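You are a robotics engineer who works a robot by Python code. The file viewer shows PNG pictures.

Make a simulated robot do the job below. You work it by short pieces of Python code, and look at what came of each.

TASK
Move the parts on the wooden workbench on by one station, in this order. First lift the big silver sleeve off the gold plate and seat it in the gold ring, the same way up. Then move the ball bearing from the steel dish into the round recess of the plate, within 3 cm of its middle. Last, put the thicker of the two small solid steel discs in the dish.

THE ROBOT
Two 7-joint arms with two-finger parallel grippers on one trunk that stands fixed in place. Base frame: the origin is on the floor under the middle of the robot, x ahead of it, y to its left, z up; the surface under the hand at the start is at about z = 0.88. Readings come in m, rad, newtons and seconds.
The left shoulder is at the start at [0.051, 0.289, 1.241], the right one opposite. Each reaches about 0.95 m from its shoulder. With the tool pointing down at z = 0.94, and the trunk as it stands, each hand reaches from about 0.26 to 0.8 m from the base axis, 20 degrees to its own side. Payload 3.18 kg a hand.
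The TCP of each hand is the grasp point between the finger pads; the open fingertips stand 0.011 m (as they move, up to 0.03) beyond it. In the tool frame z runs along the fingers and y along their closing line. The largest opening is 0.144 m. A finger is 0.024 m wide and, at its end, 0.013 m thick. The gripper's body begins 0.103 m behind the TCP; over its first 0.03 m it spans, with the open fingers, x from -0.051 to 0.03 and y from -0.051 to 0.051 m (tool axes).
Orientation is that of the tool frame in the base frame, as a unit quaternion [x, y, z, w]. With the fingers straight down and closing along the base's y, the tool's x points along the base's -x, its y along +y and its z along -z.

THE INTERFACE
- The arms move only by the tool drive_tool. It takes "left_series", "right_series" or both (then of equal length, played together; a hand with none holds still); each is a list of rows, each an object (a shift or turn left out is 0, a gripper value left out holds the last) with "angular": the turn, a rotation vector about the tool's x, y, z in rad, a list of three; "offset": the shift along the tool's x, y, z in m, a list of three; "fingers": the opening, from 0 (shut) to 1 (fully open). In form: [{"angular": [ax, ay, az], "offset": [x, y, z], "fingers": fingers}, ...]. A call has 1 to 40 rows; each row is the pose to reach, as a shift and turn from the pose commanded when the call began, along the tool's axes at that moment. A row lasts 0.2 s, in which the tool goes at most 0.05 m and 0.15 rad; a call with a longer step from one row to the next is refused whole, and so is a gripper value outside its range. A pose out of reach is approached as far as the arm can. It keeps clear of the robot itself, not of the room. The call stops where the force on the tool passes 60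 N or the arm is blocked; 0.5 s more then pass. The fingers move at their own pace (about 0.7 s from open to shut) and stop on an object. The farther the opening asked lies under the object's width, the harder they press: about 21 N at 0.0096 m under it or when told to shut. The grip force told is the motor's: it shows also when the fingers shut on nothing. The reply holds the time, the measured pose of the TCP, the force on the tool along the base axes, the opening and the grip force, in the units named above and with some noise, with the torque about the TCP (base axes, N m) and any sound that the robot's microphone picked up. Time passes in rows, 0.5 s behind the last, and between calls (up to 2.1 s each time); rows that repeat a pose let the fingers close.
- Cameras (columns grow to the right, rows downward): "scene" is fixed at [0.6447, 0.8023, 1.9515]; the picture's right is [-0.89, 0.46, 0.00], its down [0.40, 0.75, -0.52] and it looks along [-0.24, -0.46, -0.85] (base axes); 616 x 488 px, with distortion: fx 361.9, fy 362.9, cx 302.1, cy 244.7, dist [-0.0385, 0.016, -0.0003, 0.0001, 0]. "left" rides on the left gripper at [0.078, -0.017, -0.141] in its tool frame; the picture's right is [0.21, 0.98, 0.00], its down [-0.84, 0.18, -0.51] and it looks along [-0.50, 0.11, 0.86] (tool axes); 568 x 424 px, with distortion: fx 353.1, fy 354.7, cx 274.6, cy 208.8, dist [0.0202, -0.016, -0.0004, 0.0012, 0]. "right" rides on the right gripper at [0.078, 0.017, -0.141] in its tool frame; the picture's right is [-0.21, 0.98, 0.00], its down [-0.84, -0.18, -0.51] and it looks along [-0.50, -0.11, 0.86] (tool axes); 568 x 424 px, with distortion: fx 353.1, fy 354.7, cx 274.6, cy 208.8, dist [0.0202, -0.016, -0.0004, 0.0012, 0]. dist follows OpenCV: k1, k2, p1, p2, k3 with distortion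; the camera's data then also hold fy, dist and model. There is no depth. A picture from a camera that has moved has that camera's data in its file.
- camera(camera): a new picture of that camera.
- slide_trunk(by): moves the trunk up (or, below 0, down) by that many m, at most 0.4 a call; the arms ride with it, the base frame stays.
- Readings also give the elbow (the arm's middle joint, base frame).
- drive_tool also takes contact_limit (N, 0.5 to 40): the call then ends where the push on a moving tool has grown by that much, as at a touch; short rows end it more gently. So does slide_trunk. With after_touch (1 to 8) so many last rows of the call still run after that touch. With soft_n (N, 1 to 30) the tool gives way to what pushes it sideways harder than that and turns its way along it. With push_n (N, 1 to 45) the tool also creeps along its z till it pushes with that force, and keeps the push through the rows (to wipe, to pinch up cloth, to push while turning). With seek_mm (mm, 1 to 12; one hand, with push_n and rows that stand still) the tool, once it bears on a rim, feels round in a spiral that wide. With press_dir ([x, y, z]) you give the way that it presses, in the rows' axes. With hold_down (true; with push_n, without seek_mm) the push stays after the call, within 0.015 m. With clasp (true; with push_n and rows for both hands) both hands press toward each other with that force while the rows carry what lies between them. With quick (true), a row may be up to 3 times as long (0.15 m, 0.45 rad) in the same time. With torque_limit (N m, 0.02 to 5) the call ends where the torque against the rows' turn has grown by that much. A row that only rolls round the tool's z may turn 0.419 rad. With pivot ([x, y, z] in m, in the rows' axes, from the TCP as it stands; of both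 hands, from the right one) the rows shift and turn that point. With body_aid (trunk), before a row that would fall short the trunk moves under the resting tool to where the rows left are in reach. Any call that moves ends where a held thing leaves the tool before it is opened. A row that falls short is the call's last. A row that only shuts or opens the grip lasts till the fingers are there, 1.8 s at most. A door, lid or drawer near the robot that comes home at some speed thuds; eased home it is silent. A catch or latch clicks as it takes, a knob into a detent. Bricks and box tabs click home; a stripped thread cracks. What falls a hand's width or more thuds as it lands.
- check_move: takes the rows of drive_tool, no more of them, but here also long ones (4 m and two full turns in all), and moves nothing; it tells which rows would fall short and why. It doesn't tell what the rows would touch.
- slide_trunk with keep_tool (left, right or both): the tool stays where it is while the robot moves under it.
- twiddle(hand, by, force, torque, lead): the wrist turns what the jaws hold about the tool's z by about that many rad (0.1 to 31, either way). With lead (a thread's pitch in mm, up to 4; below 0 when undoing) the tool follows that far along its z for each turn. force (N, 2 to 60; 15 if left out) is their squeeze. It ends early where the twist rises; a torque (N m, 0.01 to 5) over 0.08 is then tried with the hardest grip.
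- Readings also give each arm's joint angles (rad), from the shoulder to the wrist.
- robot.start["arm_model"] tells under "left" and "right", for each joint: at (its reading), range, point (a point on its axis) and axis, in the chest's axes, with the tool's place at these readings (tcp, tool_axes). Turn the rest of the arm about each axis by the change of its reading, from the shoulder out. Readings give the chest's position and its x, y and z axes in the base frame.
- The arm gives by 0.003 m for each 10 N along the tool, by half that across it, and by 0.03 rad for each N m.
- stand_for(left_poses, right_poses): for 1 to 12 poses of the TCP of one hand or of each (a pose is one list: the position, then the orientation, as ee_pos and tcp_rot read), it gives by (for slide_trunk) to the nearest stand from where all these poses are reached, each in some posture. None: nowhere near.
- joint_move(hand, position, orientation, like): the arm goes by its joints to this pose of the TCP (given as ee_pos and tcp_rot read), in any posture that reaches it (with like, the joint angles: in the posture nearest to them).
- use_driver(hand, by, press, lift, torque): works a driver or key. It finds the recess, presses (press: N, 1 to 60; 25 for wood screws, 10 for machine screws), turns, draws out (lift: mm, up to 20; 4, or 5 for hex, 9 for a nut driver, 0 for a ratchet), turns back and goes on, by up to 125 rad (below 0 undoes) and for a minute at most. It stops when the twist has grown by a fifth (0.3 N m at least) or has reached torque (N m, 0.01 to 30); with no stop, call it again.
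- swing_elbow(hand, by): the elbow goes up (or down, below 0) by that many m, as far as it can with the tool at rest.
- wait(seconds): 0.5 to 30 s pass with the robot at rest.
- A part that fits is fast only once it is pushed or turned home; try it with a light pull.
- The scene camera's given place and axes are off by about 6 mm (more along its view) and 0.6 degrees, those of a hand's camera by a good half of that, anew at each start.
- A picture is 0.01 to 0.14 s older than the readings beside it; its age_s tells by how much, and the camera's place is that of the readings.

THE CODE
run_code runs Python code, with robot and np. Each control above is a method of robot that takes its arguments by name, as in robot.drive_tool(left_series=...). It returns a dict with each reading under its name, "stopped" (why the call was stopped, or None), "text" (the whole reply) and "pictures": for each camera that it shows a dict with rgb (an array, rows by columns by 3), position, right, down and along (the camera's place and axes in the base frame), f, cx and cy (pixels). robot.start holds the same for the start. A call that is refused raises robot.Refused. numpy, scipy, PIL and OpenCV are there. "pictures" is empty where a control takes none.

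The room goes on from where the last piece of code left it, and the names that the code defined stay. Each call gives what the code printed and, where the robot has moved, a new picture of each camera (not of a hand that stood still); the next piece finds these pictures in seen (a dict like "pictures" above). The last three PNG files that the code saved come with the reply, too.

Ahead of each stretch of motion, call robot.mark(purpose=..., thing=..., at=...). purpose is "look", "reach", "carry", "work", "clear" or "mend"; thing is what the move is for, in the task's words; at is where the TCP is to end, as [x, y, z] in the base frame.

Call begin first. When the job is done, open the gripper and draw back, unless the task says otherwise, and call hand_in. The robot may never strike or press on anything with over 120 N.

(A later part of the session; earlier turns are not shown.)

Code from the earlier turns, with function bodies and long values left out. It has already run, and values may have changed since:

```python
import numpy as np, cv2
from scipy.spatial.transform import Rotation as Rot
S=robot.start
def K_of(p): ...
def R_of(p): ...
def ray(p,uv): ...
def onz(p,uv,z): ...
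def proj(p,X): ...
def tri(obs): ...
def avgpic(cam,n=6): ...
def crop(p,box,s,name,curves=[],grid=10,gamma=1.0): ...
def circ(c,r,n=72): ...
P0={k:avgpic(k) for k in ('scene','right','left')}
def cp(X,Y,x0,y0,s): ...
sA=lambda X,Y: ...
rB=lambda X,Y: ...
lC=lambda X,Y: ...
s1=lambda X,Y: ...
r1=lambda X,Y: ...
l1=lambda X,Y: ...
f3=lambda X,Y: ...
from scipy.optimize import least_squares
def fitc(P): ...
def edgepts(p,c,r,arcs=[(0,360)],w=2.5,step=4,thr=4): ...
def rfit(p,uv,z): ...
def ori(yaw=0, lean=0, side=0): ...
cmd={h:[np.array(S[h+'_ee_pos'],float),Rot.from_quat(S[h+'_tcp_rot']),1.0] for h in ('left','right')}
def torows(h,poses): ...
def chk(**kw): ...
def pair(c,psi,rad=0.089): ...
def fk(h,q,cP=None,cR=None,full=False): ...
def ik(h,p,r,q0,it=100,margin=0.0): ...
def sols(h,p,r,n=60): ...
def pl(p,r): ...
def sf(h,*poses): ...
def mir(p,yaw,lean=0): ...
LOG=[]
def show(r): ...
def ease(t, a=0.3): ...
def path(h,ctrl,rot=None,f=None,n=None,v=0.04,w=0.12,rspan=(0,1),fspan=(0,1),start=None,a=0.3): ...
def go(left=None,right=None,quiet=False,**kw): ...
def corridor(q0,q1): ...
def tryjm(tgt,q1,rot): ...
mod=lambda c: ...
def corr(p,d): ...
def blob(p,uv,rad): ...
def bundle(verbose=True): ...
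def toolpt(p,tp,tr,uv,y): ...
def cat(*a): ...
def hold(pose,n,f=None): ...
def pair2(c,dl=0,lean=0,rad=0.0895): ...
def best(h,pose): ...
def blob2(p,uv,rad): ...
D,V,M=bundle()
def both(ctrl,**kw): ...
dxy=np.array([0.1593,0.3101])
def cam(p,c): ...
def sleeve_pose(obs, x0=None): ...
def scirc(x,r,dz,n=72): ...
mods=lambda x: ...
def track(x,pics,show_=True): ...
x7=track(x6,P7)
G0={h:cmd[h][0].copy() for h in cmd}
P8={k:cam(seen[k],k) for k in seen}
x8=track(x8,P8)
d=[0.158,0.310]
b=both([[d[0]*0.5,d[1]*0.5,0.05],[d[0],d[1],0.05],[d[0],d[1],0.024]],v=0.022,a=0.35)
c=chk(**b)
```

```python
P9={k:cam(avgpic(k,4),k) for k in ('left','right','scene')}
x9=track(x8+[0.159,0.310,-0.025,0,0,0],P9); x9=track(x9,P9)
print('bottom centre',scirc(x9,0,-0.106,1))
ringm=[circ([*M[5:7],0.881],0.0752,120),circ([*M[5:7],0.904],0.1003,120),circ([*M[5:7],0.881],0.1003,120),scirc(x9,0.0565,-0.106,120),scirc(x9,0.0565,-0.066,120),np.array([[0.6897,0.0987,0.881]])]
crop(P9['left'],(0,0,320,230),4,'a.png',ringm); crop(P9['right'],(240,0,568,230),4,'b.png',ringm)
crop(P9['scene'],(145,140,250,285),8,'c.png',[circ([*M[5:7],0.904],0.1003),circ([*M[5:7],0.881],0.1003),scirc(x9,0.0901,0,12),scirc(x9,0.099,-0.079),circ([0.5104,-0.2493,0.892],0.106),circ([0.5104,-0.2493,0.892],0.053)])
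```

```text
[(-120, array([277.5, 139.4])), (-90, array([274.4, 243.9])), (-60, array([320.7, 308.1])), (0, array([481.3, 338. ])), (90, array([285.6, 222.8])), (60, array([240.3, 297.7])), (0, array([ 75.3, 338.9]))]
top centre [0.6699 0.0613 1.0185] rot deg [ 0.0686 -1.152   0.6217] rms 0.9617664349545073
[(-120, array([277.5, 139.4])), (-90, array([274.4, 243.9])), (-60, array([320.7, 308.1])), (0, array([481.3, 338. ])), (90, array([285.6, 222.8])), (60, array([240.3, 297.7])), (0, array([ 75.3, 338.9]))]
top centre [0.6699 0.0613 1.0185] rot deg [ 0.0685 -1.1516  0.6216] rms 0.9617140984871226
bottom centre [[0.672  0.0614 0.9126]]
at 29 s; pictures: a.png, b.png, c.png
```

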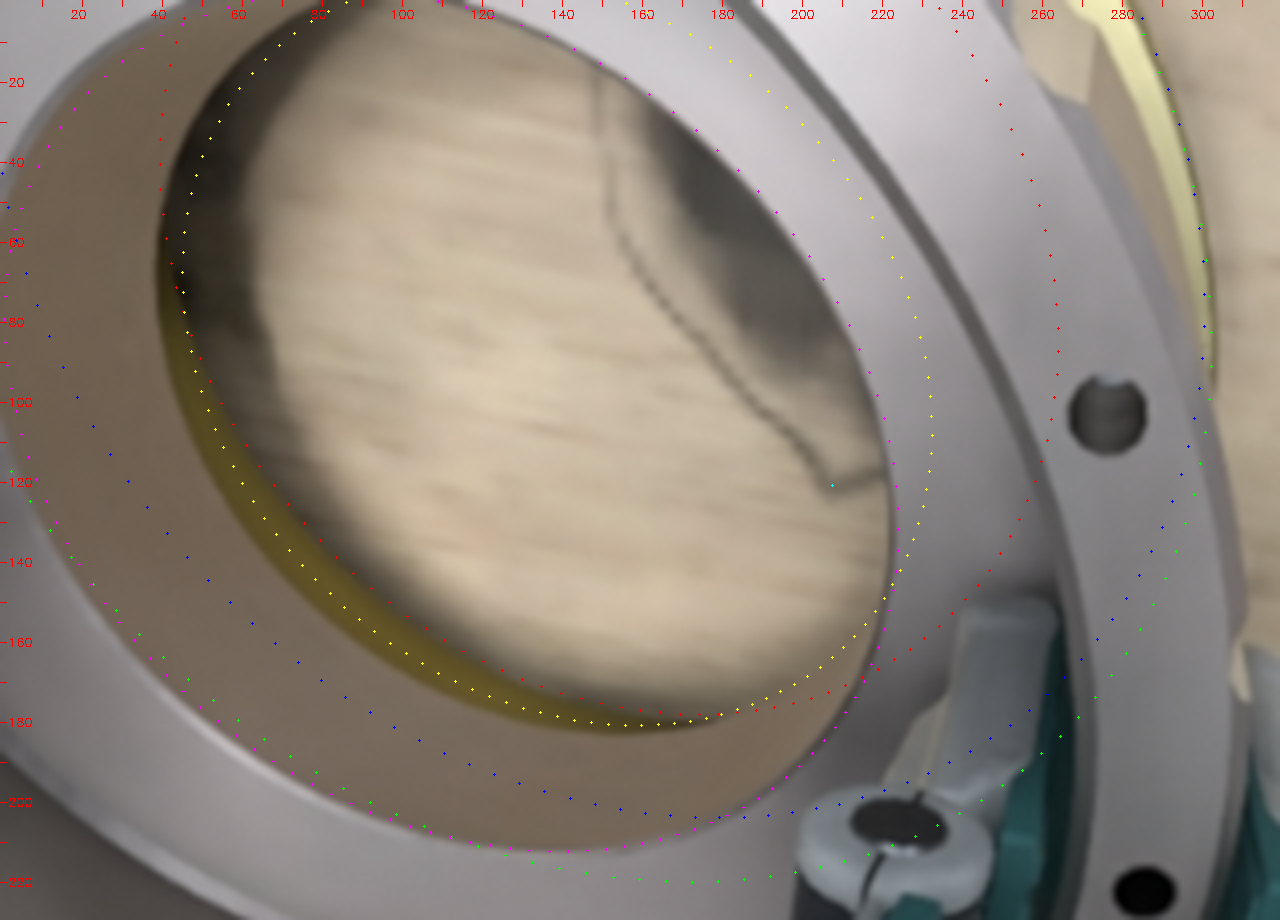

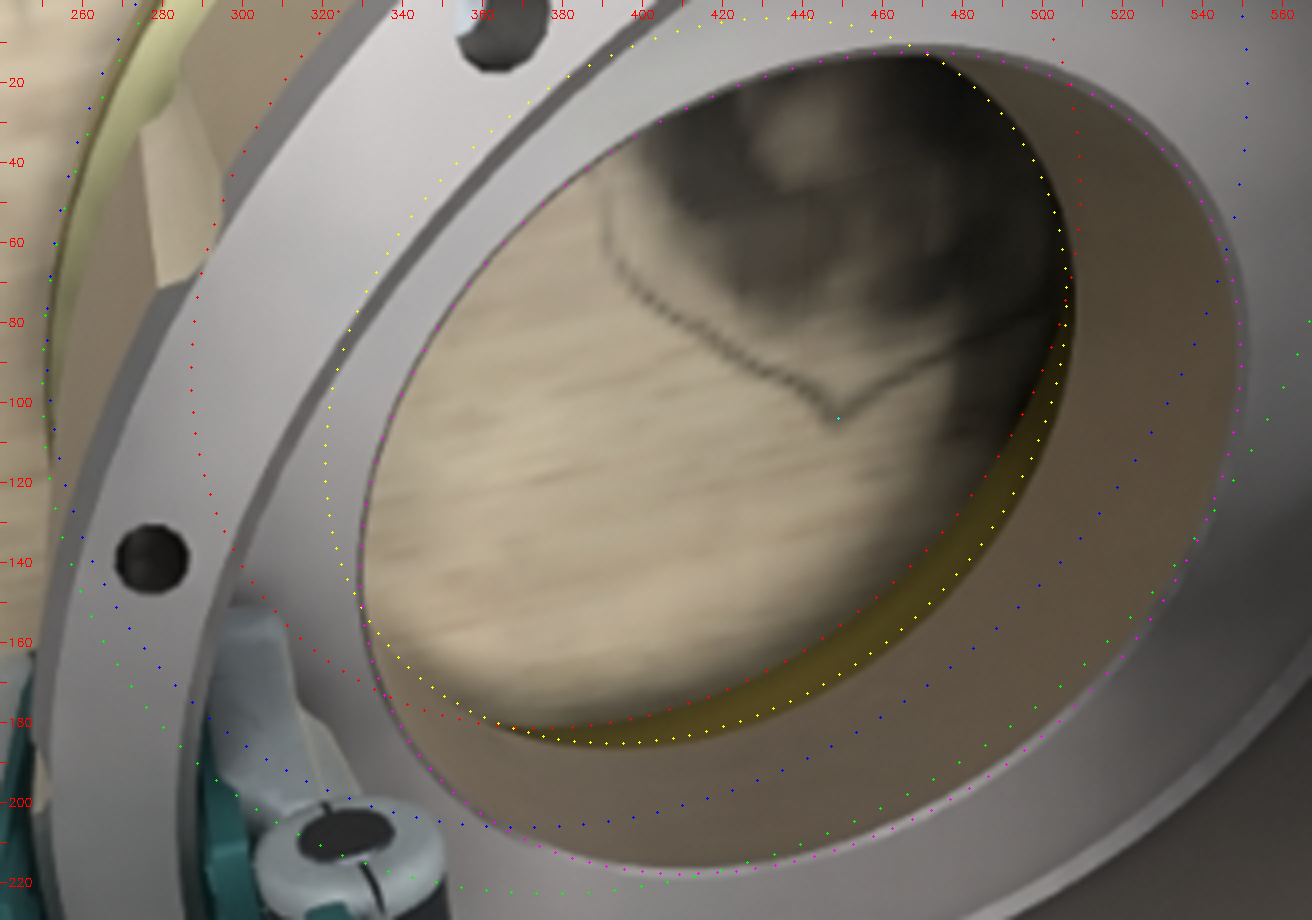

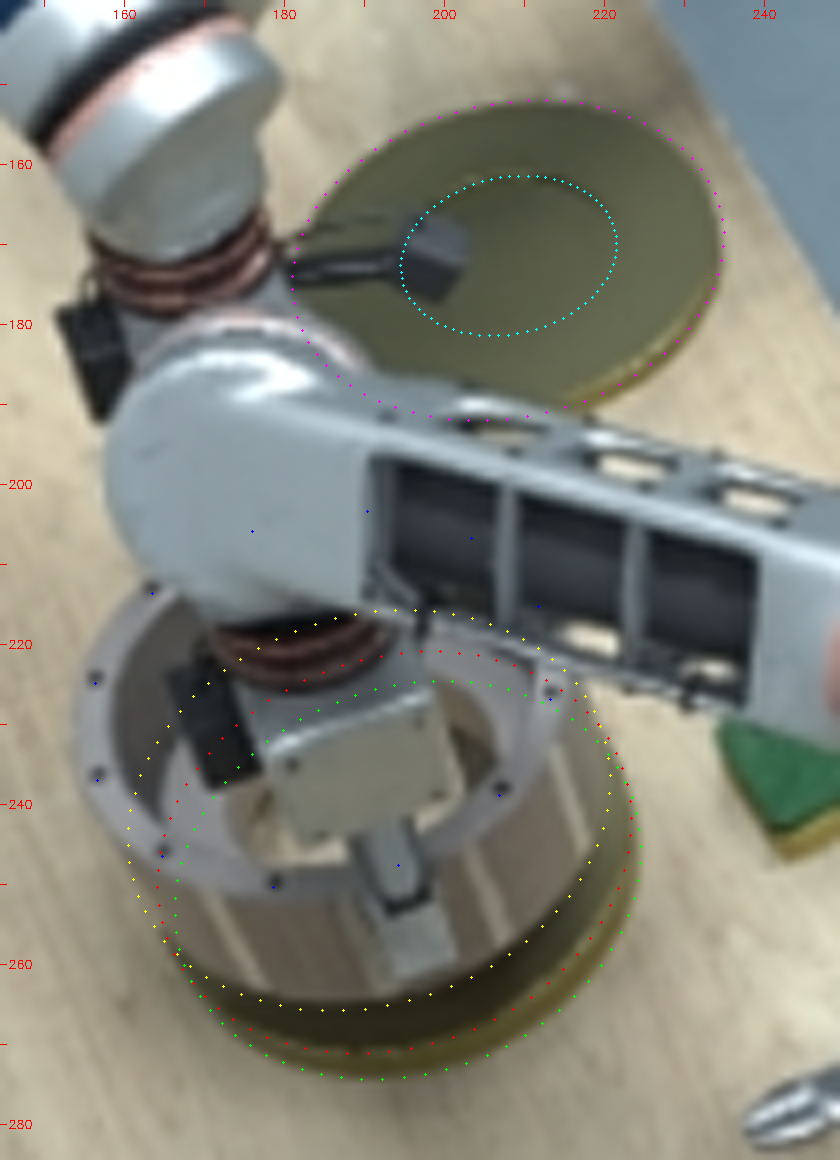

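```python
la=lambda X,Y:cp(X,Y,0,0,4); rb=lambda X,Y:cp(X,Y,240,0,4)
def fit2(sets,c0,r=None,z=None):
    def res(x):
        zz=x[2] if z is None else z; rr=x[3] if r is None else r
        return np.r_[np.concatenate([np.linalg.norm(onz(p,uv,zz)[:,:2]-x[:2],axis=1)-rr for p,uv in sets])/0.0003,1e-3*(x[2:]-np.array(c0[2:]))]
    s=least_squares(res,np.array(c0,float),loss='cauchy',x_scale=0.001); return s.x,np.median(np.abs(s.fun))*0.0003
# reference: level sleeve on the plate
e3=[(V['l3'],edgepts(V['l3'],[0.5104,-0.2493,0.8945],0.0565,[(-100,5)],w=2.5)),(V['r3'],edgepts(V['r3'],[0.5104,-0.2493,0.8945],0.0565,[(-5,100)],w=2.5))]
print('ref bottom',fit2(e3,[0.51,-0.249,0.894,0.0565]),fit2(e3,[0.51,-0.249,0.894,0.0565],r=0.0565))
e9=[(P9['left'],edgepts(P9['left'],[0.671,0.060,0.9155],0.0565,[(-100,20)],w=4)),(P9['right'],edgepts(P9['right'],[0.671,0.060,0.9155],0.0565,[(-20,100)],w=4))]
print('bottom',fit2(e9,[0.671,0.06,0.915,0.0565]),fit2(e9,[0.671,0.06,0.915,0.0565],r=0.0565))
ri=[(P9['left'],[la(*q) for q in [(178,300),(207,390),(255,472),(320,550),(400,618),(490,672),(580,706)]]),(P9['right'],[rb(*q) for q in [(1058,330),(1020,420),(965,505),(890,587),(800,653),(700,703),(620,724)]])]
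print('ring in',fit2(ri,[0.67,0.06,0.881,0.0752],r=0.0752),fit2(ri,[0.67,0.06,0.881,0.0752],r=0.0752,z=0.881))
ro=[(P9['left'],[la(*q) for q in [(1135,5),(1165,80),(1190,170),(1207,260),(1215,350)]]),(P9['right'],[rb(*q) for q in [(148,5),(115,70),(85,140),(62,230),(50,330)]])]
print('ring out',fit2(ro,[0.67,0.06,0.904,0.1],r=0.1))
print(tri([(P9['left'],la(832,492)),(P9['right'],rb(838,420))]))
```

```text
ref bottom (array([ 0.5089, -0.2493,  0.8885,  0.0609]), np.float64(0.0002068097111763735)) (array([ 0.5096, -0.2494,  0.8932,  0.0565]), np.float64(0.0001301708394407866))
bottom (array([0.6721, 0.06  , 0.9168, 0.0567]), np.float64(0.00018545044623443502)) (array([0.6722, 0.06  , 0.9171, 0.0565]), np.float64(0.00018277610865077495))
ring in (array([0.6699, 0.0601, 0.8821, 0.0752]), np.float64(8.406767617031434e-05)) (array([0.671 , 0.06  , 0.881 , 0.0752]), np.float64(0.00021643741946231893))
ring out (array([0.6694, 0.0614, 0.8972, 0.1   ]), np.float64(5.0996430253483216e-05))
(array([0.6907, 0.0989, 0.8808]), [array([ 0.1, -0.6]), array([0. , 0.6])])
at 29 s; pictures: none, as the robot has not moved
```

```python
B0={h:cmd[h][0].copy() for h in cmd}
zs=[0.001,0.004]+list(np.arange(0.007,0.0415,0.003))
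b={h:[(B0[h]+np.array([-0.0017*min(1,(i+1)/2),0,-z]),cmd[h][1],0.0) for i,z in enumerate(zs)] for h in cmd}
robot.mark(purpose='carry',thing='big silver sleeve',at=[float(v) for v in B0['left']+[-0.0017,0,-0.036]])
r=go(**b,contact_limit=9)
```

```text
STOPPED: stopped in row 14 (left hand): the force on the tool changed by as much as was asked; the commanded pose now lies on the row's line, as far along as the tool got
time: 32.3
left_ee_pos: [0.6713, 0.1493, 0.9622]
left_tcp_rot: [0.009, 0.999, 0.003, 0.038]
left_wrist_force: [-2.9, -0.9, -9.8]
left_torque: [0.1, 0.18, -0.37]
left_grip_width: 0.0175
left_grasp_force: 20.8
left_joint angles: [1.588, 0.332, -1.679, 1.178, -2.108, 1.721, -2.834]
left_elbow: [0.4043, 0.3779, 1.2426]
right_ee_pos: [0.665, -0.0291, 0.9626]
right_tcp_rot: [0.007, 0.999, 0.001, 0.046]
right_wrist_force: [3.2, 1.4, -9.1]
right_torque: [0.03, -0.09, -0.29]
right_grip_width: 0.017
right_grasp_force: 20.7
right_joint angles: [1.611, 0.059, -1.738, 1.004, -2.032, 1.672, -2.688]
right_elbow: [0.4177, -0.2794, 1.2478]
left joints allow a turn about the tool's z of: [0.175, -6.109]
right joints allow a turn about the tool's z of: [5.934, -0.349]
trunk travel left (down, up): [-0.32, 0.05]
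chest position: [0.0314, -0.0006, 1.2404]
chest axes: [[1.0, 0.0, -0.0043], [0.0, 1.0, -0.0001], [0.0043, 0.0001, 1.0]]
stopped in row 14 (left hand): the force on the tool changed by as much as was asked; the commanded pose now lies on the row's line, as far along as the tool got
at 32 s; pictures: scene, right, left
```

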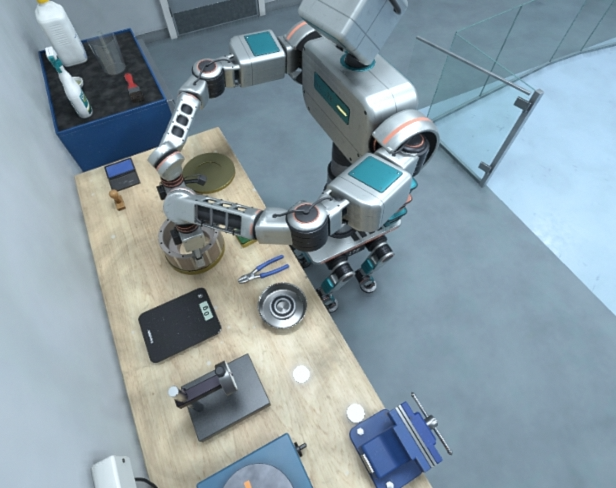

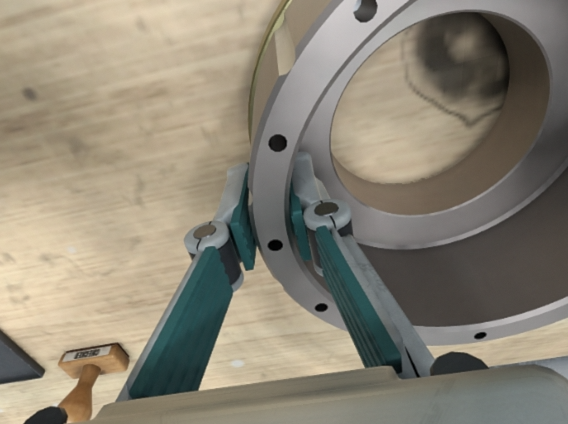

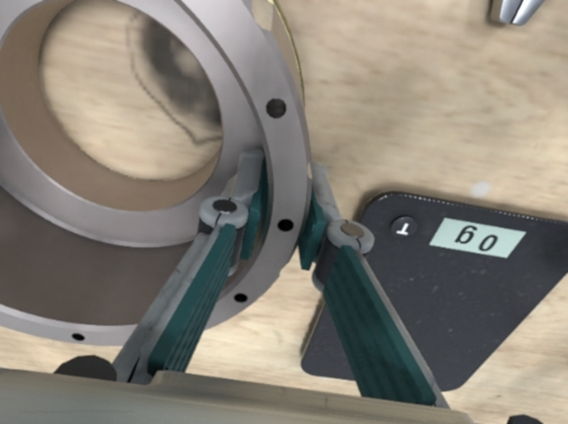

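```python
P10={k:cam(seen[k],k) for k in seen}
x10=track(x9+[-0.0017,0,-0.034,0,0,0],P10); x10=track(x10,P10)
lb=lambda X,Y:cp(X,Y,260,105,10); sb=lambda X,Y:cp(X,Y,250,275,16)
Lc,Scc=V['l0'],V['s0']
rim=[(Lc,[lb(*q) for q in [(560,80),(730,103),(900,205),(1010,390),(1035,540),(980,730),(830,895),(680,970),(520,995),(340,958),(170,835),(75,680),(58,540),(130,330),(310,150)]]),(Scc,[sb(*q) for q in [(535,118),(760,200),(880,350),(908,480),(845,695),(680,828),(520,855),(300,805),(160,630),(130,500),(155,360),(280,195)]])]
print('rim',fit2(rim,[0.5,0.4,0.92,0.08]))
flo=[(Lc,[lb(*q) for q in [(800,200),(900,340),(925,460),(880,660),(740,800),(540,860),(370,835),(220,740),(140,550),(165,380)]]),(Scc,[sb(*q) for q in [(520,228),(680,255),(800,355),(852,520),(830,660),(380,255),(250,355),(200,480)]])]
print('floor',fit2(flo,[0.5,0.4,0.89,0.065]))
bo=[(Lc,[lb(*q) for q in [(545,294),(670,322),(760,410),(795,530),(750,665),(450,765),(345,700),(286,550),(320,420),(420,325)]]),(Scc,[sb(*q) for q in [(318,500),(350,400),(640,340),(715,420),(730,500),(680,625),(520,697),(400,662),(335,580)]])]
print('bearing outer',fit2(bo,[0.5,0.4,0.91,0.04]))
se=[(Lc,edgepts(Lc,[0.4994,0.4011,0.912],0.035,w=1.6,step=8)),(Scc,edgepts(Scc,[0.4994,0.4011,0.912],0.035,w=1.0,step=8))]
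print('seal',fit2(se,[0.5,0.4,0.91,0.035]))
print('floor centre',tri([(Lc,lb(527,502)),(Scc,sb(528,535))]))
bb=[(Lc,[lb(*q) for q in [(340,350),(420,290),(540,262),(640,280)]]),(Scc,[sb(*q) for q in [(380,670),(450,708),(530,720),(620,700),(690,645)]])]
for z in (0.89,0.894,0.898,0.902): print(z,[np.linalg.norm(onz(p,uv,z)[:,:2]-[0.4994,0.4011],axis=1).mean().round(4) for p,uv in bb])
# discs and vise
d1=[(Lc,[l1(*q) for q in [(95,480),(120,425),(200,387),(265,402),(287,455),(255,525),(175,558),(115,535)]])]
d2t=[(Lc,[l1(*q) for q in [(880,345),(905,280),(965,238),(1025,225),(1075,250),(1093,300),(1055,370),(960,410),(900,390)]])]
d2b=[(Lc,[l1(*q) for q in [(868,370),(853,330),(865,280),(905,238),(960,212),(1000,208)]])]
for z in (0.892,0.8965,0.9): print('disc2 top',z,fit2(d2t,[0.457,0.76,z,0.025],z=z))
print('disc2 bottom',fit2(d2b,[0.457,0.76,0.881,0.025],z=0.881,r=0.025))
for z in (0.884,0.887): print('disc1',fit2(d1,[0.54,0.6,z,0.025],z=z))
sv=lambda X,Y:cp(X,Y,285,355,7)
print('vise base edge',onz(Scc,[sv(475,505),sv(690,378)],0.897))
for z in (0.96,1.0): print('jaw',z,onz(Scc,[sv(728,398),sv(845,325),sv(980,820),sv(545,625),sv(660,565)],z))
```

```text
[(-120, array([277.4, 142.7])), (-90, array([274.8, 244.9])), (-60, array([320.9, 307.1])), (0, array([479.8, 335.1])), (120, array([275.7, 107.9])), (90, array([285.1, 224.7])), (60, array([240.3, 297.4])), (0, array([ 77.8, 336.6]))]
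top centre [0.6686 0.0607 0.9846] rot deg [-0.6881 -0.4248  0.9661] rms 1.3885950035654486
[(-120, array([277.4, 142.7])), (-90, array([274.8, 244.9])), (-60, array([320.9, 307.1])), (0, array([479.8, 335.1])), (120, array([275.7, 107.9])), (90, array([285.1, 224.7])), (60, array([240.3, 297.4])), (0, array([ 77.8, 336.6]))]
top centre [0.6686 0.0607 0.9846] rot deg [-0.6881 -0.4247  0.9661] rms 1.3885447237225192
rim (array([0.4988, 0.401 , 0.9241, 0.0747]), np.float64(0.0002769658655649154))
floor (array([0.4991, 0.401 , 0.9018, 0.0625]), np.float64(0.0002146611132527593))
bearing outer (array([0.4993, 0.4008, 0.9121, 0.0397]), np.float64(0.00031442205339519963))
seal (array([0.4993, 0.4008, 0.914 , 0.0343]), np.float64(0.00017325339124450723))
floor centre (array([0.4995, 0.4011, 0.8947]), [array([-0.1,  0.1]), array([0., 0.])])
0.89 [np.float64(0.0382), np.float64(0.0368)]
0.894 [np.float64(0.0394), np.float64(0.038)]
0.898 [np.float64(0.0405), np.float64(0.0392)]
0.902 [np.float64(0.0417), np.float64(0.0404)]
disc2 top 0.892 (array([0.459 , 0.7638, 0.892 , 0.024 ]), np.float64(0.00011425263667125957))
disc2 top 0.8965 (array([0.4577, 0.7599, 0.8965, 0.0238]), np.float64(0.00011815358927223449))
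disc2 top 0.9 (array([0.4567, 0.7568, 0.9   , 0.0236]), np.float64(0.00012124457027700569))
disc2 bottom (array([0.4585, 0.7651, 0.881 , 0.025 ]), np.float64(7.894002938640607e-05))
disc1 (array([0.5404, 0.6029, 0.884 , 0.024 ]), np.float64(6.530523508559496e-05))
disc1 (array([0.5391, 0.6012, 0.887 , 0.0238]), np.float64(6.558936001990756e-05))
vise base edge [[0.4826 0.7861 0.897 ]
 [0.3859 0.7869 0.897 ]]
jaw 0.96 [[0.3929 0.7999 0.96  ]
 [0.3409 0.7996 0.96  ]
 [0.3923 0.9486 0.96  ]
 [0.4905 0.8307 0.96  ]
 [0.4448 0.8337 0.96  ]]
jaw 1.0 [[0.403  0.8001 1.    ]
 [0.3531 0.7997 1.    ]
 [0.4025 0.9428 1.    ]
 [0.4966 0.8296 1.    ]
 [0.4528 0.8325 1.    ]]
at 32 s; pictures: none, as the robot has not moved
```

```python
def capc(p,uv):
    g=p['rgb'].astype(float); u,v=int(uv[0]),int(uv[1]); sub=cv2.GaussianBlur(g,(0,0),0.8)
    m=(np.linalg.norm(sub-sub[v,u],axis=2)<32).astype(np.uint8); yy,xx=np.mgrid[:m.shape[0],:m.shape[1]]; m[(np.abs(xx-u)>20)|(np.abs(yy-v)>12)]=0
    m=cv2.morphologyEx(m,cv2.MORPH_OPEN,np.ones((4,4),np.uint8),anchor=(-1,-1))
    n,lab=cv2.connectedComponents(m); k=lab==lab[v,u]; return np.array([xx[k].mean(),yy[k].mean()])-1,k.sum()
tc=dict(P0['right']); tc['position']=np.array([0.078,0.017,-0.141]); tr=Rot.from_quat(S['right_tcp_rot'])
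for k in ('right','down','along'): tc[k]=tr.inv().apply(P0['right'][k])
tcc=corr(tc,D['right'])
KZ=[]
for w,a,b in ((0.1436,(550,199),(19.5,293)),(0.0526,(375.5,197.3),(159,238)),(0.0313,(346,203),(186,233.5)),(0.0175,(326.5,207.5),(203.5,230.5))):
    s=least_squares(lambda x:np.r_[proj(tcc,[x[0],x[1]+x[3],x[2]])[0]-a,proj(tcc,[x[0],-x[1]+x[3],x[2]])[0]-b,(x[1]-w/2-0.0175)*1e4],[0.014,w/2+0.0175,-0.05,0],x_scale=0.001)
    print(w,s.x,s.fun); KZ.append((w,s.x[2]))
KZ=np.array(KZ); pf=np.polyfit(KZ[:,0],KZ[:,1]-KZ[0,1]+0.011,2); print([(w,round(np.polyval(pf,w),4)) for w in (0,0.02,0.048,0.06,0.08,0.09,0.144)])
bc=np.array([0.4993,0.4009]); pc=np.array([0.5104,-0.2493])
def tcp_for(tip,rot,ext): return np.array(tip)-rot.apply([0,0,ext])
for yw,ln in ((90,-15),(90,-20),(90,-24),(105,-20),(120,-20),(75,-20)):
    rb_=ori(yw,ln); g=tcp_for([*bc,0.903],rb_,0.025); pz=tcp_for([*pc,0.897],rb_,0.025)
    Lw=[(cmd['left'][0]+[0,0,0.08],cmd['left'][1],0.35),(g+[0,0,0.08],rb_,0.64),(g,rb_,0.64),(g+[0,0,0.06],rb_,0.55),((g+pz)/2+[-0.03,0,0.08],rb_,0.55),(pz+[0,0,0.04],rb_,0.55),(pz,rb_,0.55),(pz+[0,0.02,0.06],rb_,0.7)]
    Rw=[(cmd['right'][0]+[0,0,0.08],cmd['right'][1],0.35)]+[([0.42,-0.47,1.13],ori(-10,5),0.35)]*7
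    print(yw,ln,end=' '); chk(left=Lw,right=Rw)
```

```text
0.1436 [ 0.0088  0.0893 -0.0483 -0.0003] [ 0.0257  0.1452 -0.0304 -0.172   0.    ]
0.0526 [ 0.006   0.0438 -0.0242 -0.0011] [ 0.0255  0.1366 -0.0273 -0.1464  0.    ]
0.0313 [ 0.0042  0.0332 -0.0216 -0.0014] [ 0.0576  0.309  -0.0607 -0.3251  0.    ]
0.0175 [ 0.0018  0.0263 -0.0181 -0.0022] [ 0.007   0.0377 -0.0073 -0.0393  0.    ]
[(0, np.float64(0.0431)), (0.02, np.float64(0.0403)), (0.048, np.float64(0.0356)), (0.06, np.float64(0.0332)), (0.08, np.float64(0.0288)), (0.09, np.float64(0.0264)), (0.144, np.float64(0.0109))]
90 -15 left hand would fall short: row 6, 7 (row 6: the arm would meet the robot's body; short by 0.012 m and 0.0 rad; no clear posture reaches the last pose from here; it does with the tool turned by [-0.175, -0.175, 0.052] rad about the base axes; with body_aid the robot looks for a place from which the rows are in reach)
90 -20 every row is in reach
90 -24 every row is in reach
105 -20 every row is in reach
120 -20 every row is in reach
75 -20 left hand would fall short: row 7 (row 7: the arm would meet the robot's body; short by 0.02 m and 0.0 rad; no clear posture reaches the last pose from here; it does with the tool turned by [-0.122, -0.471, 0.175] rad about the base axes; with body_aid the robot looks for a place from which the rows are in reach)
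at 32 s; pictures: scene
```

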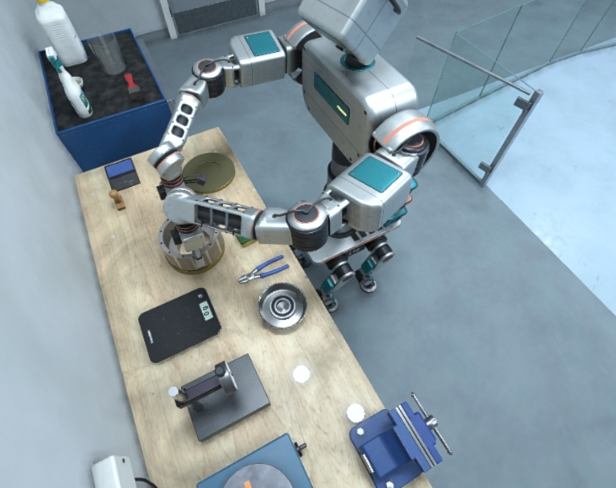

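```python
KD=((0.1436,(550,199),(19.5,293)),(0.0526,(375.5,197.3),(159,238)),(0.0313,(346,203),(186,233.5)),(0.019,(326.5,207.5),(203.5,230.5)))
s=least_squares(lambda x:np.concatenate([np.r_[proj(tcc,[x[0],w/2+x[1]+x[2],x[3+i]])[0]-a,proj(tcc,[x[0],-w/2-x[1]+x[2],x[3+i]])[0]-b] for i,(w,a,b) in enumerate(KD)]),[0.014,0.014,0,-0.05,-0.04,-0.04,-0.04],x_scale=0.001)
print(s.x,np.abs(s.fun).max()); pf=np.polyfit([k[0] for k in KD],s.x[3:]-s.x[3]+0.011,2); ext=lambda w:float(np.polyval(pf,w))
print([(w,round(ext(w),4)) for w in (0,0.02,0.048,0.06,0.08,0.09,0.144)])
rB_=ori(107,-20); gB=tcp_for([*bc,0.903],rB_,ext(0.08)); pB=tcp_for([*pc,0.897],rB_,ext(0.08))
ser={}
for h in ('left','right'):
    p0,r0,_=cmd[h]; r0=ori(0,5)
    low=p0+[0,0,-0.003]
    ser[h]=[(low,cmd[h][1],0.0),(low,cmd[h][1],0.34)]
    st=(low,cmd[h][1],0.34)
    if h=='left':
        ser[h]+=path(h,[low+[0,0,0.085],low+[-0.005,0.005,0.125],gB+[0.01,-0.01,0.17],gB+[0,0,0.075]],rB_,0.64,start=st,rspan=(0.2,0.97),fspan=(0.25,0.7),v=0.035,w=0.13,a=0.2)
    else:
        ser[h]+=path(h,[low+[0,0,0.085],low+[-0.005,-0.005,0.14],[0.55,-0.22,1.12],[0.42,-0.47,1.13]],ori(-10,5),0.34,start=st,rspan=(0.2,1),n=len(ser['left'])-2,a=0.2)
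print(len(ser['left']))
for a,b_ in zip(ser['left'][:12],ser['right'][:12]): print(a[0],b_[0])
c=chk(**ser)
```

```text
[ 0.0118  0.0137  0.0006 -0.0522 -0.0339 -0.0341 -0.0341] 1.130601274526441
[(0, 0.0271), (0.02, 0.029), (0.048, 0.0294), (0.06, 0.0288), (0.08, 0.0266), (0.09, 0.0251), (0.144, 0.0109)]
28
[0.6713 0.1493 0.9592] [ 0.665  -0.0291  0.9596]
[0.6713 0.1493 0.9592] [ 0.665  -0.0291  0.9596]
[0.6713 0.1493 0.9623] [ 0.665  -0.0291  0.9638]
[0.6713 0.1493 0.9714] [ 0.665  -0.0291  0.9761]
[0.6712 0.1494 0.9857] [ 0.6649 -0.0292  0.9953]
[0.6711 0.1495 1.0038] [ 0.6646 -0.0295  1.0197]
[0.6708 0.1498 1.0241] [ 0.6639 -0.0302  1.0471]
[0.6701 0.1505 1.045 ] [ 0.6621 -0.0322  1.0751]
[0.6685 0.1522 1.0657] [ 0.6508 -0.0502  1.0924]
[0.6586 0.1667 1.076 ] [ 0.637  -0.0733  1.1006]
[0.6474 0.1836 1.0808] [ 0.6228 -0.097   1.1057]
[0.6361 0.2009 1.0839] [ 0.6085 -0.1211  1.1091]
every row is in reach
at 32 s; pictures: scene
```

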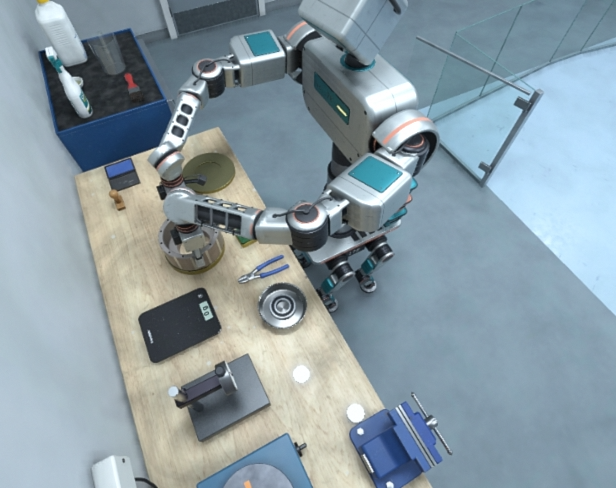

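```python
for h in cmd: cmd[h]=[np.array([B0[h][0]-0.0017,B0[h][1],cmd[h][0][2]]),ori(0,5),0.0]
robot.mark(purpose='clear',thing='big silver sleeve',at=[float(v) for v in cmd['left'][0]+[0,0,0.08]])
r=go(**{h:[(cmd[h][0]+[0,0,-0.003],cmd[h][1],0.0),(cmd[h][0]+[0,0,-0.003],cmd[h][1],0.34)] for h in cmd},quiet=True)
for h in cmd: print(h,cmd[h][0],r[h+'_ee_pos'],r[h+'_tcp_rot'],r[h+'_wrist_force'],r[h+'_grip_width'])
ok=r['stopped'] is None and all(r[h+'_grip_width']>0.04 for h in cmd)
for h in cmd: cmd[h][0][2]=r[h+'_ee_pos'][2]
low=cmd['left'][0]; ser['left']=path('left',[low+[0,0,0.07],low+[-0.005,0.005,0.11],gB+[0.01,-0.01,0.17],gB+[0,0,0.075]],rB_,0.64,rspan=(0.18,0.98),fspan=(0.25,0.7),v=0.035,w=0.14,a=0.2)
low=cmd['right'][0]; ser['right']=path('right',[low+[0,0,0.07],low+[-0.005,-0.005,0.125],[0.55,-0.22,1.11],[0.42,-0.47,1.13]],ori(-10,5),0.34,rspan=(0.2,1),n=len(ser['left']),a=0.2)
c=chk(**ser)
if ok and 'every row' in c['text']:
    robot.mark(purpose='reach',thing='ball bearing',at=[float(v) for v in gB])
    r=go(**ser); print(cmd['left'][0],cmd['left'][1].as_quat())
```

```text
left [0.6725 0.15   0.9592] [0.6729, 0.1504, 0.9579] [-0.001, 0.999, 0.0, 0.042] [0.6, 0.5, 0.2] 0.0491
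right [ 0.6625 -0.0295  0.9596] [0.6621, -0.0292, 0.959] [0.0, 0.999, -0.001, 0.046] [0.7, -0.4, -0.5] 0.0489
every row is in reach
time: 38.8
left_ee_pos: [0.4974, 0.4081, 1.0041]
left_tcp_rot: [0.793, -0.584, 0.141, 0.103]
left_wrist_force: [0.2, -0.2, 0.3]
left_torque: [-0.01, -0.04, 0.0]
left_grip_width: 0.093
left_grasp_force: 0.0
left_joint angles: [1.386, 1.33, -1.351, 1.866, -1.85, 1.628, -1.248]
left_elbow: [0.1672, 0.6353, 1.2243]
right_ee_pos: [0.4197, -0.4701, 1.1298]
right_tcp_rot: [0.087, 0.995, -0.004, 0.046]
right_wrist_force: [0.2, -0.1, -0.1]
right_torque: [-0.02, -0.05, -0.01]
right_grip_width: 0.0489
right_grasp_force: 0.1
right_joint angles: [2.758, 1.337, -2.471, 2.063, -1.981, 2.007, -3.005]
right_elbow: [0.1118, -0.6365, 1.3271]
left joints allow a turn about the tool's z of: [1.745, -4.189]
right joints allow a turn about the tool's z of: [6.109, 0.0]
trunk travel left (down, up): [-0.32, 0.05]
chest position: [0.0306, 0.001, 1.2407]
chest axes: [[1.0, 0.0, -0.0029], [0.0, 1.0, -0.0001], [0.0029, 0.0001, 1.0]]
[0.4966 0.4096 1.003 ] [-0.7916  0.5858 -0.1396 -0.1033]
at 39 s; pictures: scene, right, left
```

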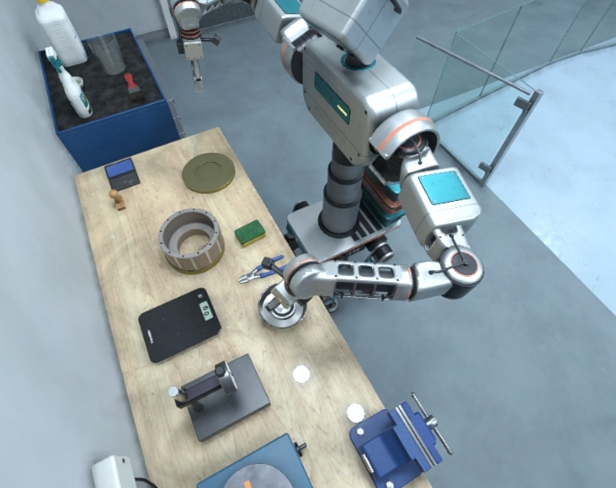

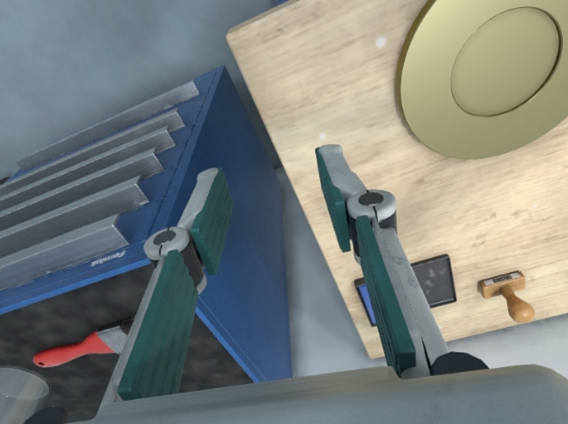

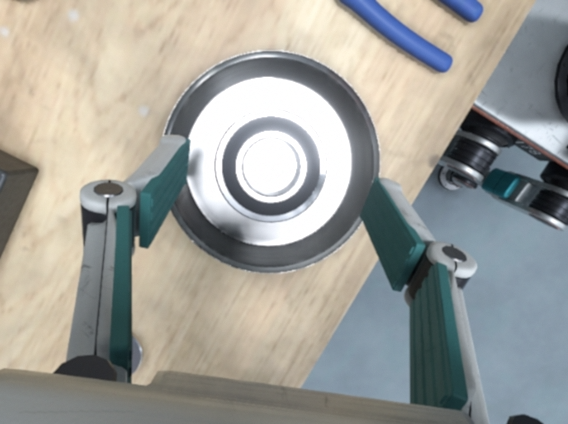

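```python
P11raw={k:avgpic(k,4) for k in ('left','right','scene')}
P11={k:cam(P11raw[k],k) for k in P11raw}
pl_=P11['left']
e11=edgepts(pl_,[*bc,0.913],0.0343,w=4,step=6)
print('seal',fit2([(pl_,e11)],[*bc,0.913,0.0343],z=0.913), fit2([(pl_,e11)]+se,[*bc,0.913,0.0343]))
crop(pl_,(150,35,400,285),4,'a.png',[circ([*bc,0.913],0.0343),circ([*bc,0.913],0.04),circ([*bc,0.902],0.0625),circ([*bc,0.924],0.075)])
crop(P11['right'],(385,0,568,175),6,'b.png',[circ([*pc,0.894],0.053),circ([*pc,0.894],0.106),circ([*pc,0.881],0.106),circ([*pc,0.891],0.053)])
crop(P11['scene'],(145,140,250,285),8,'c.png',[circ([*M[5:7],0.881],0.1003),circ([*M[5:7],0.9845],0.0901,12),circ([*pc,0.893],0.106),circ([*pc,0.893],0.053)])
```

```text
seal (array([0.5   , 0.3994, 0.913 , 0.0346]), np.float64(3.86663608801692e-05)) (array([0.4996, 0.4004, 0.9137, 0.0343]), np.float64(0.0004179578835551631))
at 39 s; pictures: a.png, b.png, c.png
```

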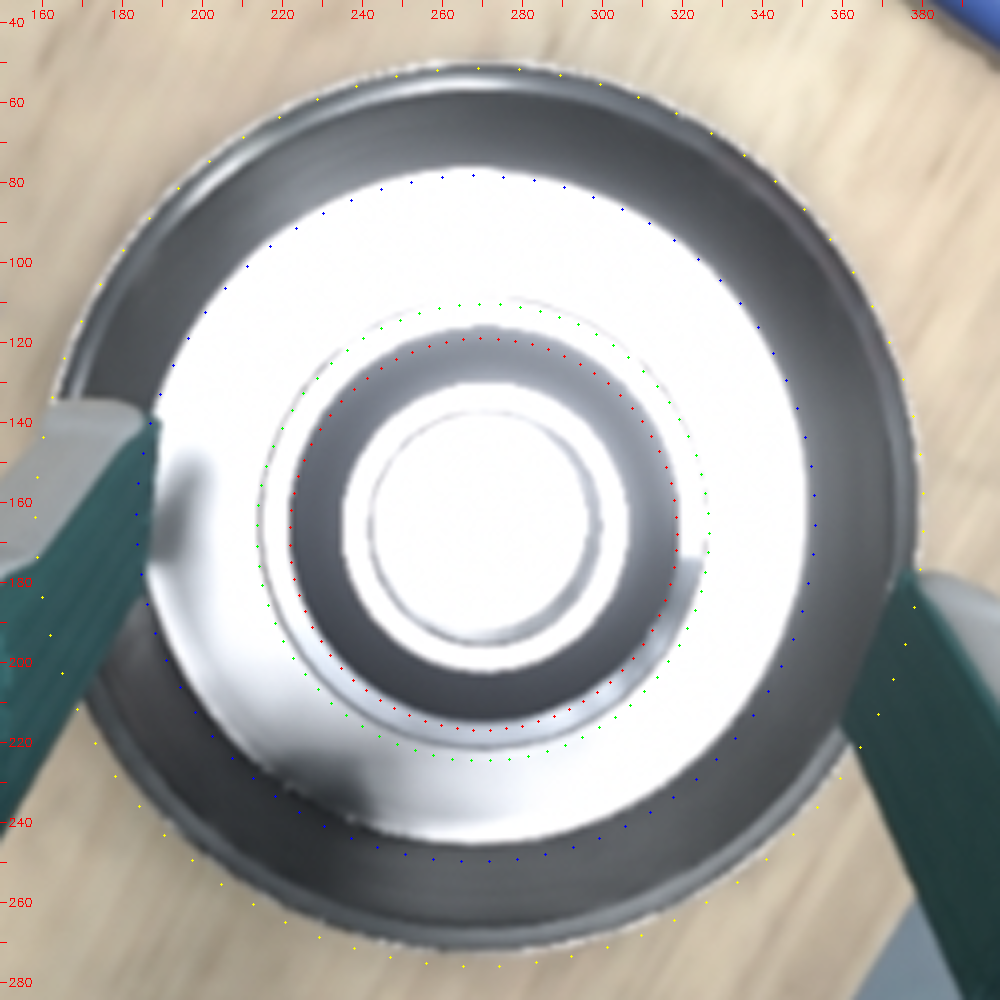

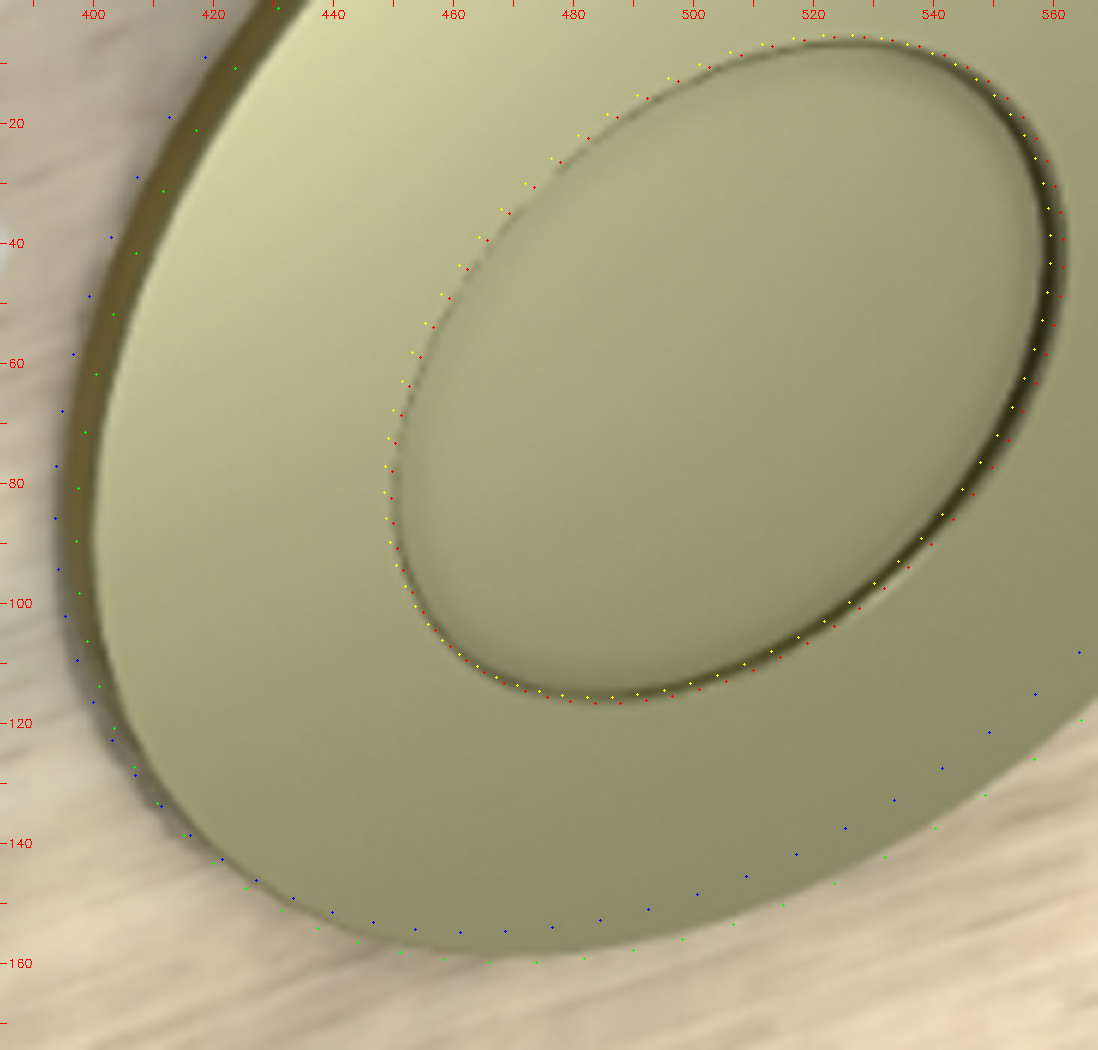

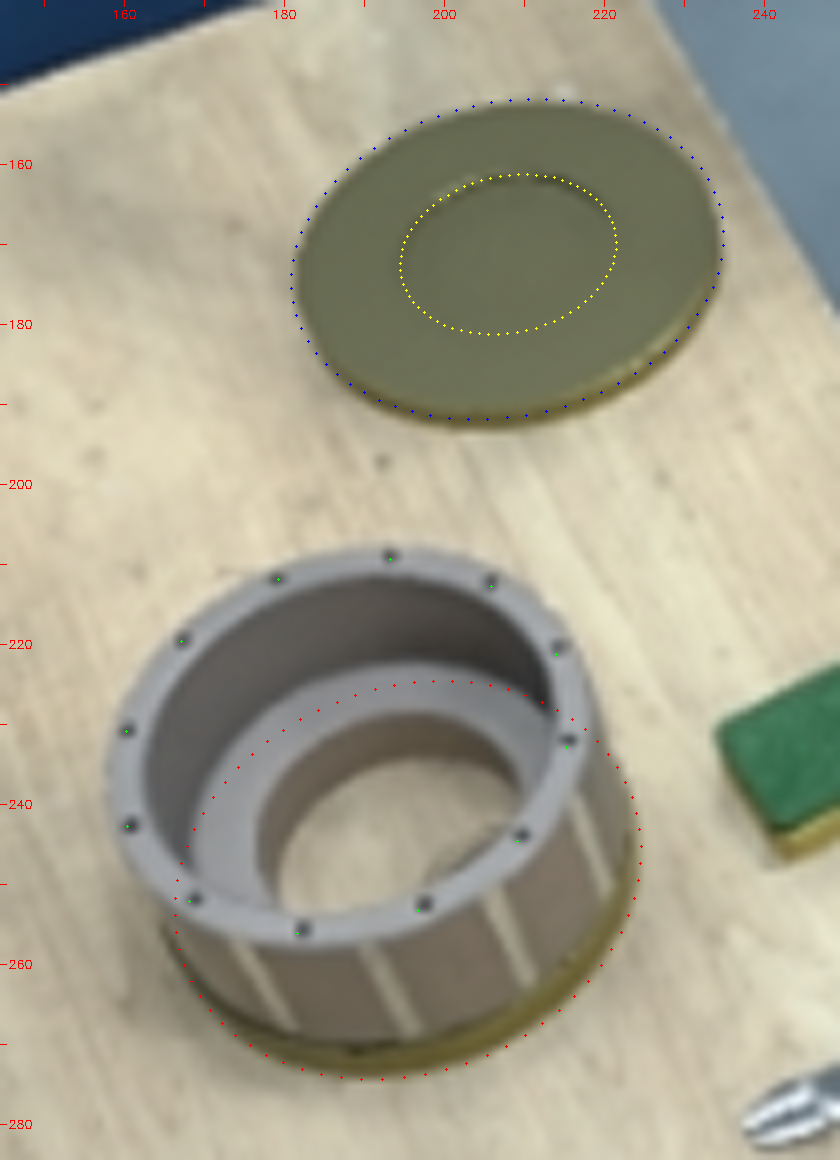

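```python
bc=np.array([0.4999,0.3997])
u=rB_.apply([0,0,1])*[1,1,0]; u/=np.linalg.norm(u)
cmd['left'][0]=(cmd['left'][0]+np.array(LOG[-1]['left_ee_pos']))/2
gB=tcp_for(np.r_[bc,0.9045]+0.003*u,rB_,ext(0.079))
pa=path('left',[gB+[0,0,0.04],gB],rB_,0.645,n=9,a=0.5)
robot.mark(purpose='reach',thing='ball bearing',at=[float(v) for v in gB])
r=go(left=pa); print(gB)
```

```text
time: 40.9
left_ee_pos: [0.4987, 0.4064, 0.9317]
left_tcp_rot: [0.793, -0.585, 0.139, 0.104]
left_wrist_force: [-0.3, -0.4, -0.2]
left_torque: [0.02, -0.02, 0.02]
left_grip_width: 0.093
left_grasp_force: 0.0
left_joint angles: [1.246, 1.307, -1.386, 1.847, -1.852, 1.436, -1.206]
left_elbow: [0.1728, 0.6341, 1.2059]
right_ee_pos: [0.4196, -0.4701, 1.1299]
right_tcp_rot: [0.088, 0.995, -0.004, 0.046]
right_wrist_force: [0.7, -0.6, -0.7]
right_torque: [0.0, 0.02, 0.0]
right_grip_width: 0.0489
right_grasp_force: 0.1
right_joint angles: [2.758, 1.339, -2.471, 2.063, -1.983, 2.009, -3.005]
right_elbow: [0.1118, -0.6365, 1.3271]
left joints allow a turn about the tool's z of: [1.745, -4.189]
trunk travel left (down, up): [-0.32, 0.05]
chest position: [0.0305, 0.0009, 1.2406]
chest axes: [[1.0, 0.0, -0.0029], [0.0, 1.0, 0.0], [0.0029, 0.0, 1.0]]
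[0.4981 0.4056 0.9297]
at 41 s; pictures: scene, left
```

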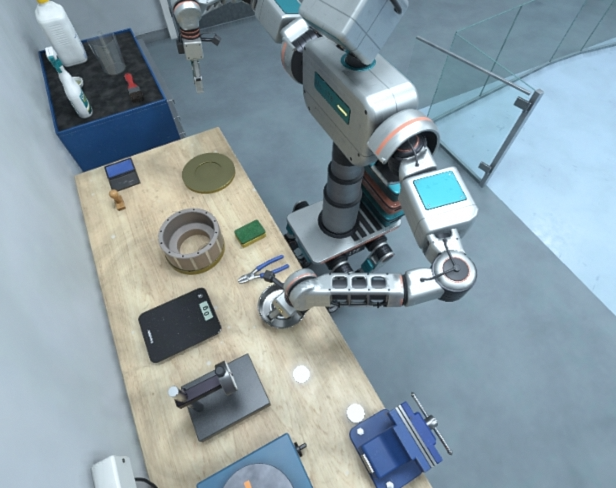

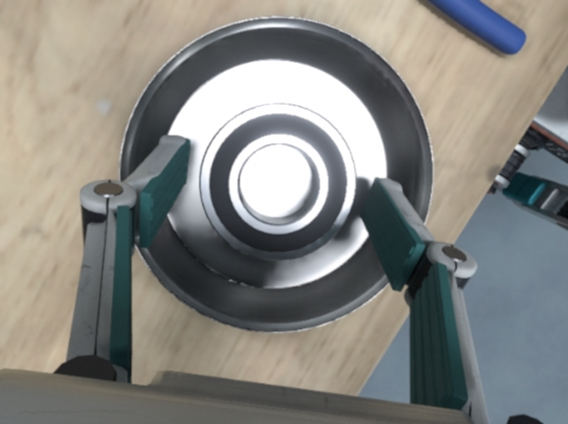

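```python
raw12=avgpic('left',4); p12=cam(raw12,'left')
e12=edgepts(p12,[*bc,0.9137],0.0343,w=4,step=6)
print('seal',fit2([(p12,e12),(pl_,e11)],[*bc,0.913,0.0343]))
tp,tr=np.array(r['left_ee_pos']),Rot.from_quat(r['left_tcp_rot'])
def padpts(tp,tr,w,e): return np.array([tp+tr.apply([x,s*w/2,e]) for s in (-1,1) for x in np.linspace(-0.0115,0.0115,9)])
print(padpts(tp,tr,0.093,ext(0.093))[[0,8,9,17]])
crop(p12,(130,80,440,290),4,'a.png',[circ([*bc,0.9137],0.0343),circ([*bc,0.9137],0.0395),padpts(tp,tr,0.093,ext(0.093)),circ([*bc,0.898],0.0395)])
```

```text
seal (array([0.5003, 0.3995, 0.915 , 0.0344]), np.float64(0.0001923050738202002))
[[0.5424 0.4224 0.9046]
 [0.5487 0.4018 0.9125]
 [0.4535 0.395  0.9048]
 [0.4599 0.3743 0.9127]]
at 41 s; pictures: a.png
```

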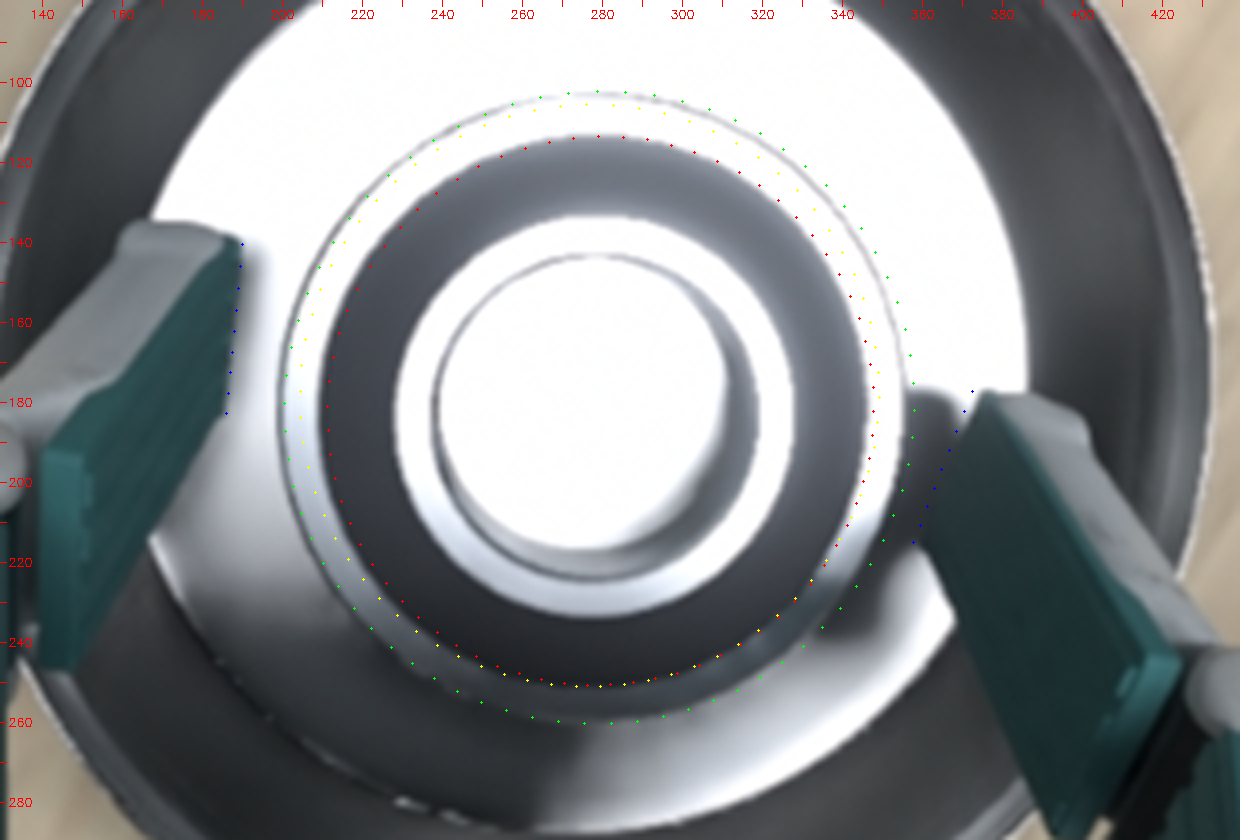

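```python
g2=cmd['left'][0]+[0.0003,-0.0003,-0.0017]
r=go(left=[(g2,rB_,0.61),(g2,rB_,0.42),(g2,rB_,0.42)])
```

```text
time: 41.8
left_ee_pos: [0.4984, 0.4056, 0.9311]
left_tcp_rot: [0.793, -0.584, 0.14, 0.103]
left_wrist_force: [1.1, -0.3, 1.6]
left_mean force: [-0.03, 0.66, 1.12]
left_torque: [0.0, -0.01, -0.02]
left_grip_width: 0.0764
left_grasp_force: 20.8
left_joint angles: [1.243, 1.307, -1.386, 1.845, -1.852, 1.433, -1.206]
left_elbow: [0.1708, 0.6341, 1.204]
right_ee_pos: [0.4195, -0.4701, 1.1299]
right_tcp_rot: [0.088, 0.995, -0.004, 0.046]
right_wrist_force: [0.6, -0.2, 0.5]
right_mean force: [0.04, -0.33, 0.37]
right_torque: [0.02, -0.02, -0.05]
right_grip_width: 0.0489
right_grasp_force: 0.0
right_joint angles: [2.758, 1.337, -2.471, 2.063, -1.983, 2.007, -3.005]
right_elbow: [0.1118, -0.6365, 1.3271]
left joints allow a turn about the tool's z of: [1.745, -4.189]
trunk travel left (down, up): [-0.32, 0.05]
chest position: [0.0305, 0.0008, 1.2407]
chest axes: [[1.0, 0.0, -0.0028], [0.0, 1.0, 0.0], [0.0028, 0.0, 1.0]]
at 42 s; pictures: scene, left
```

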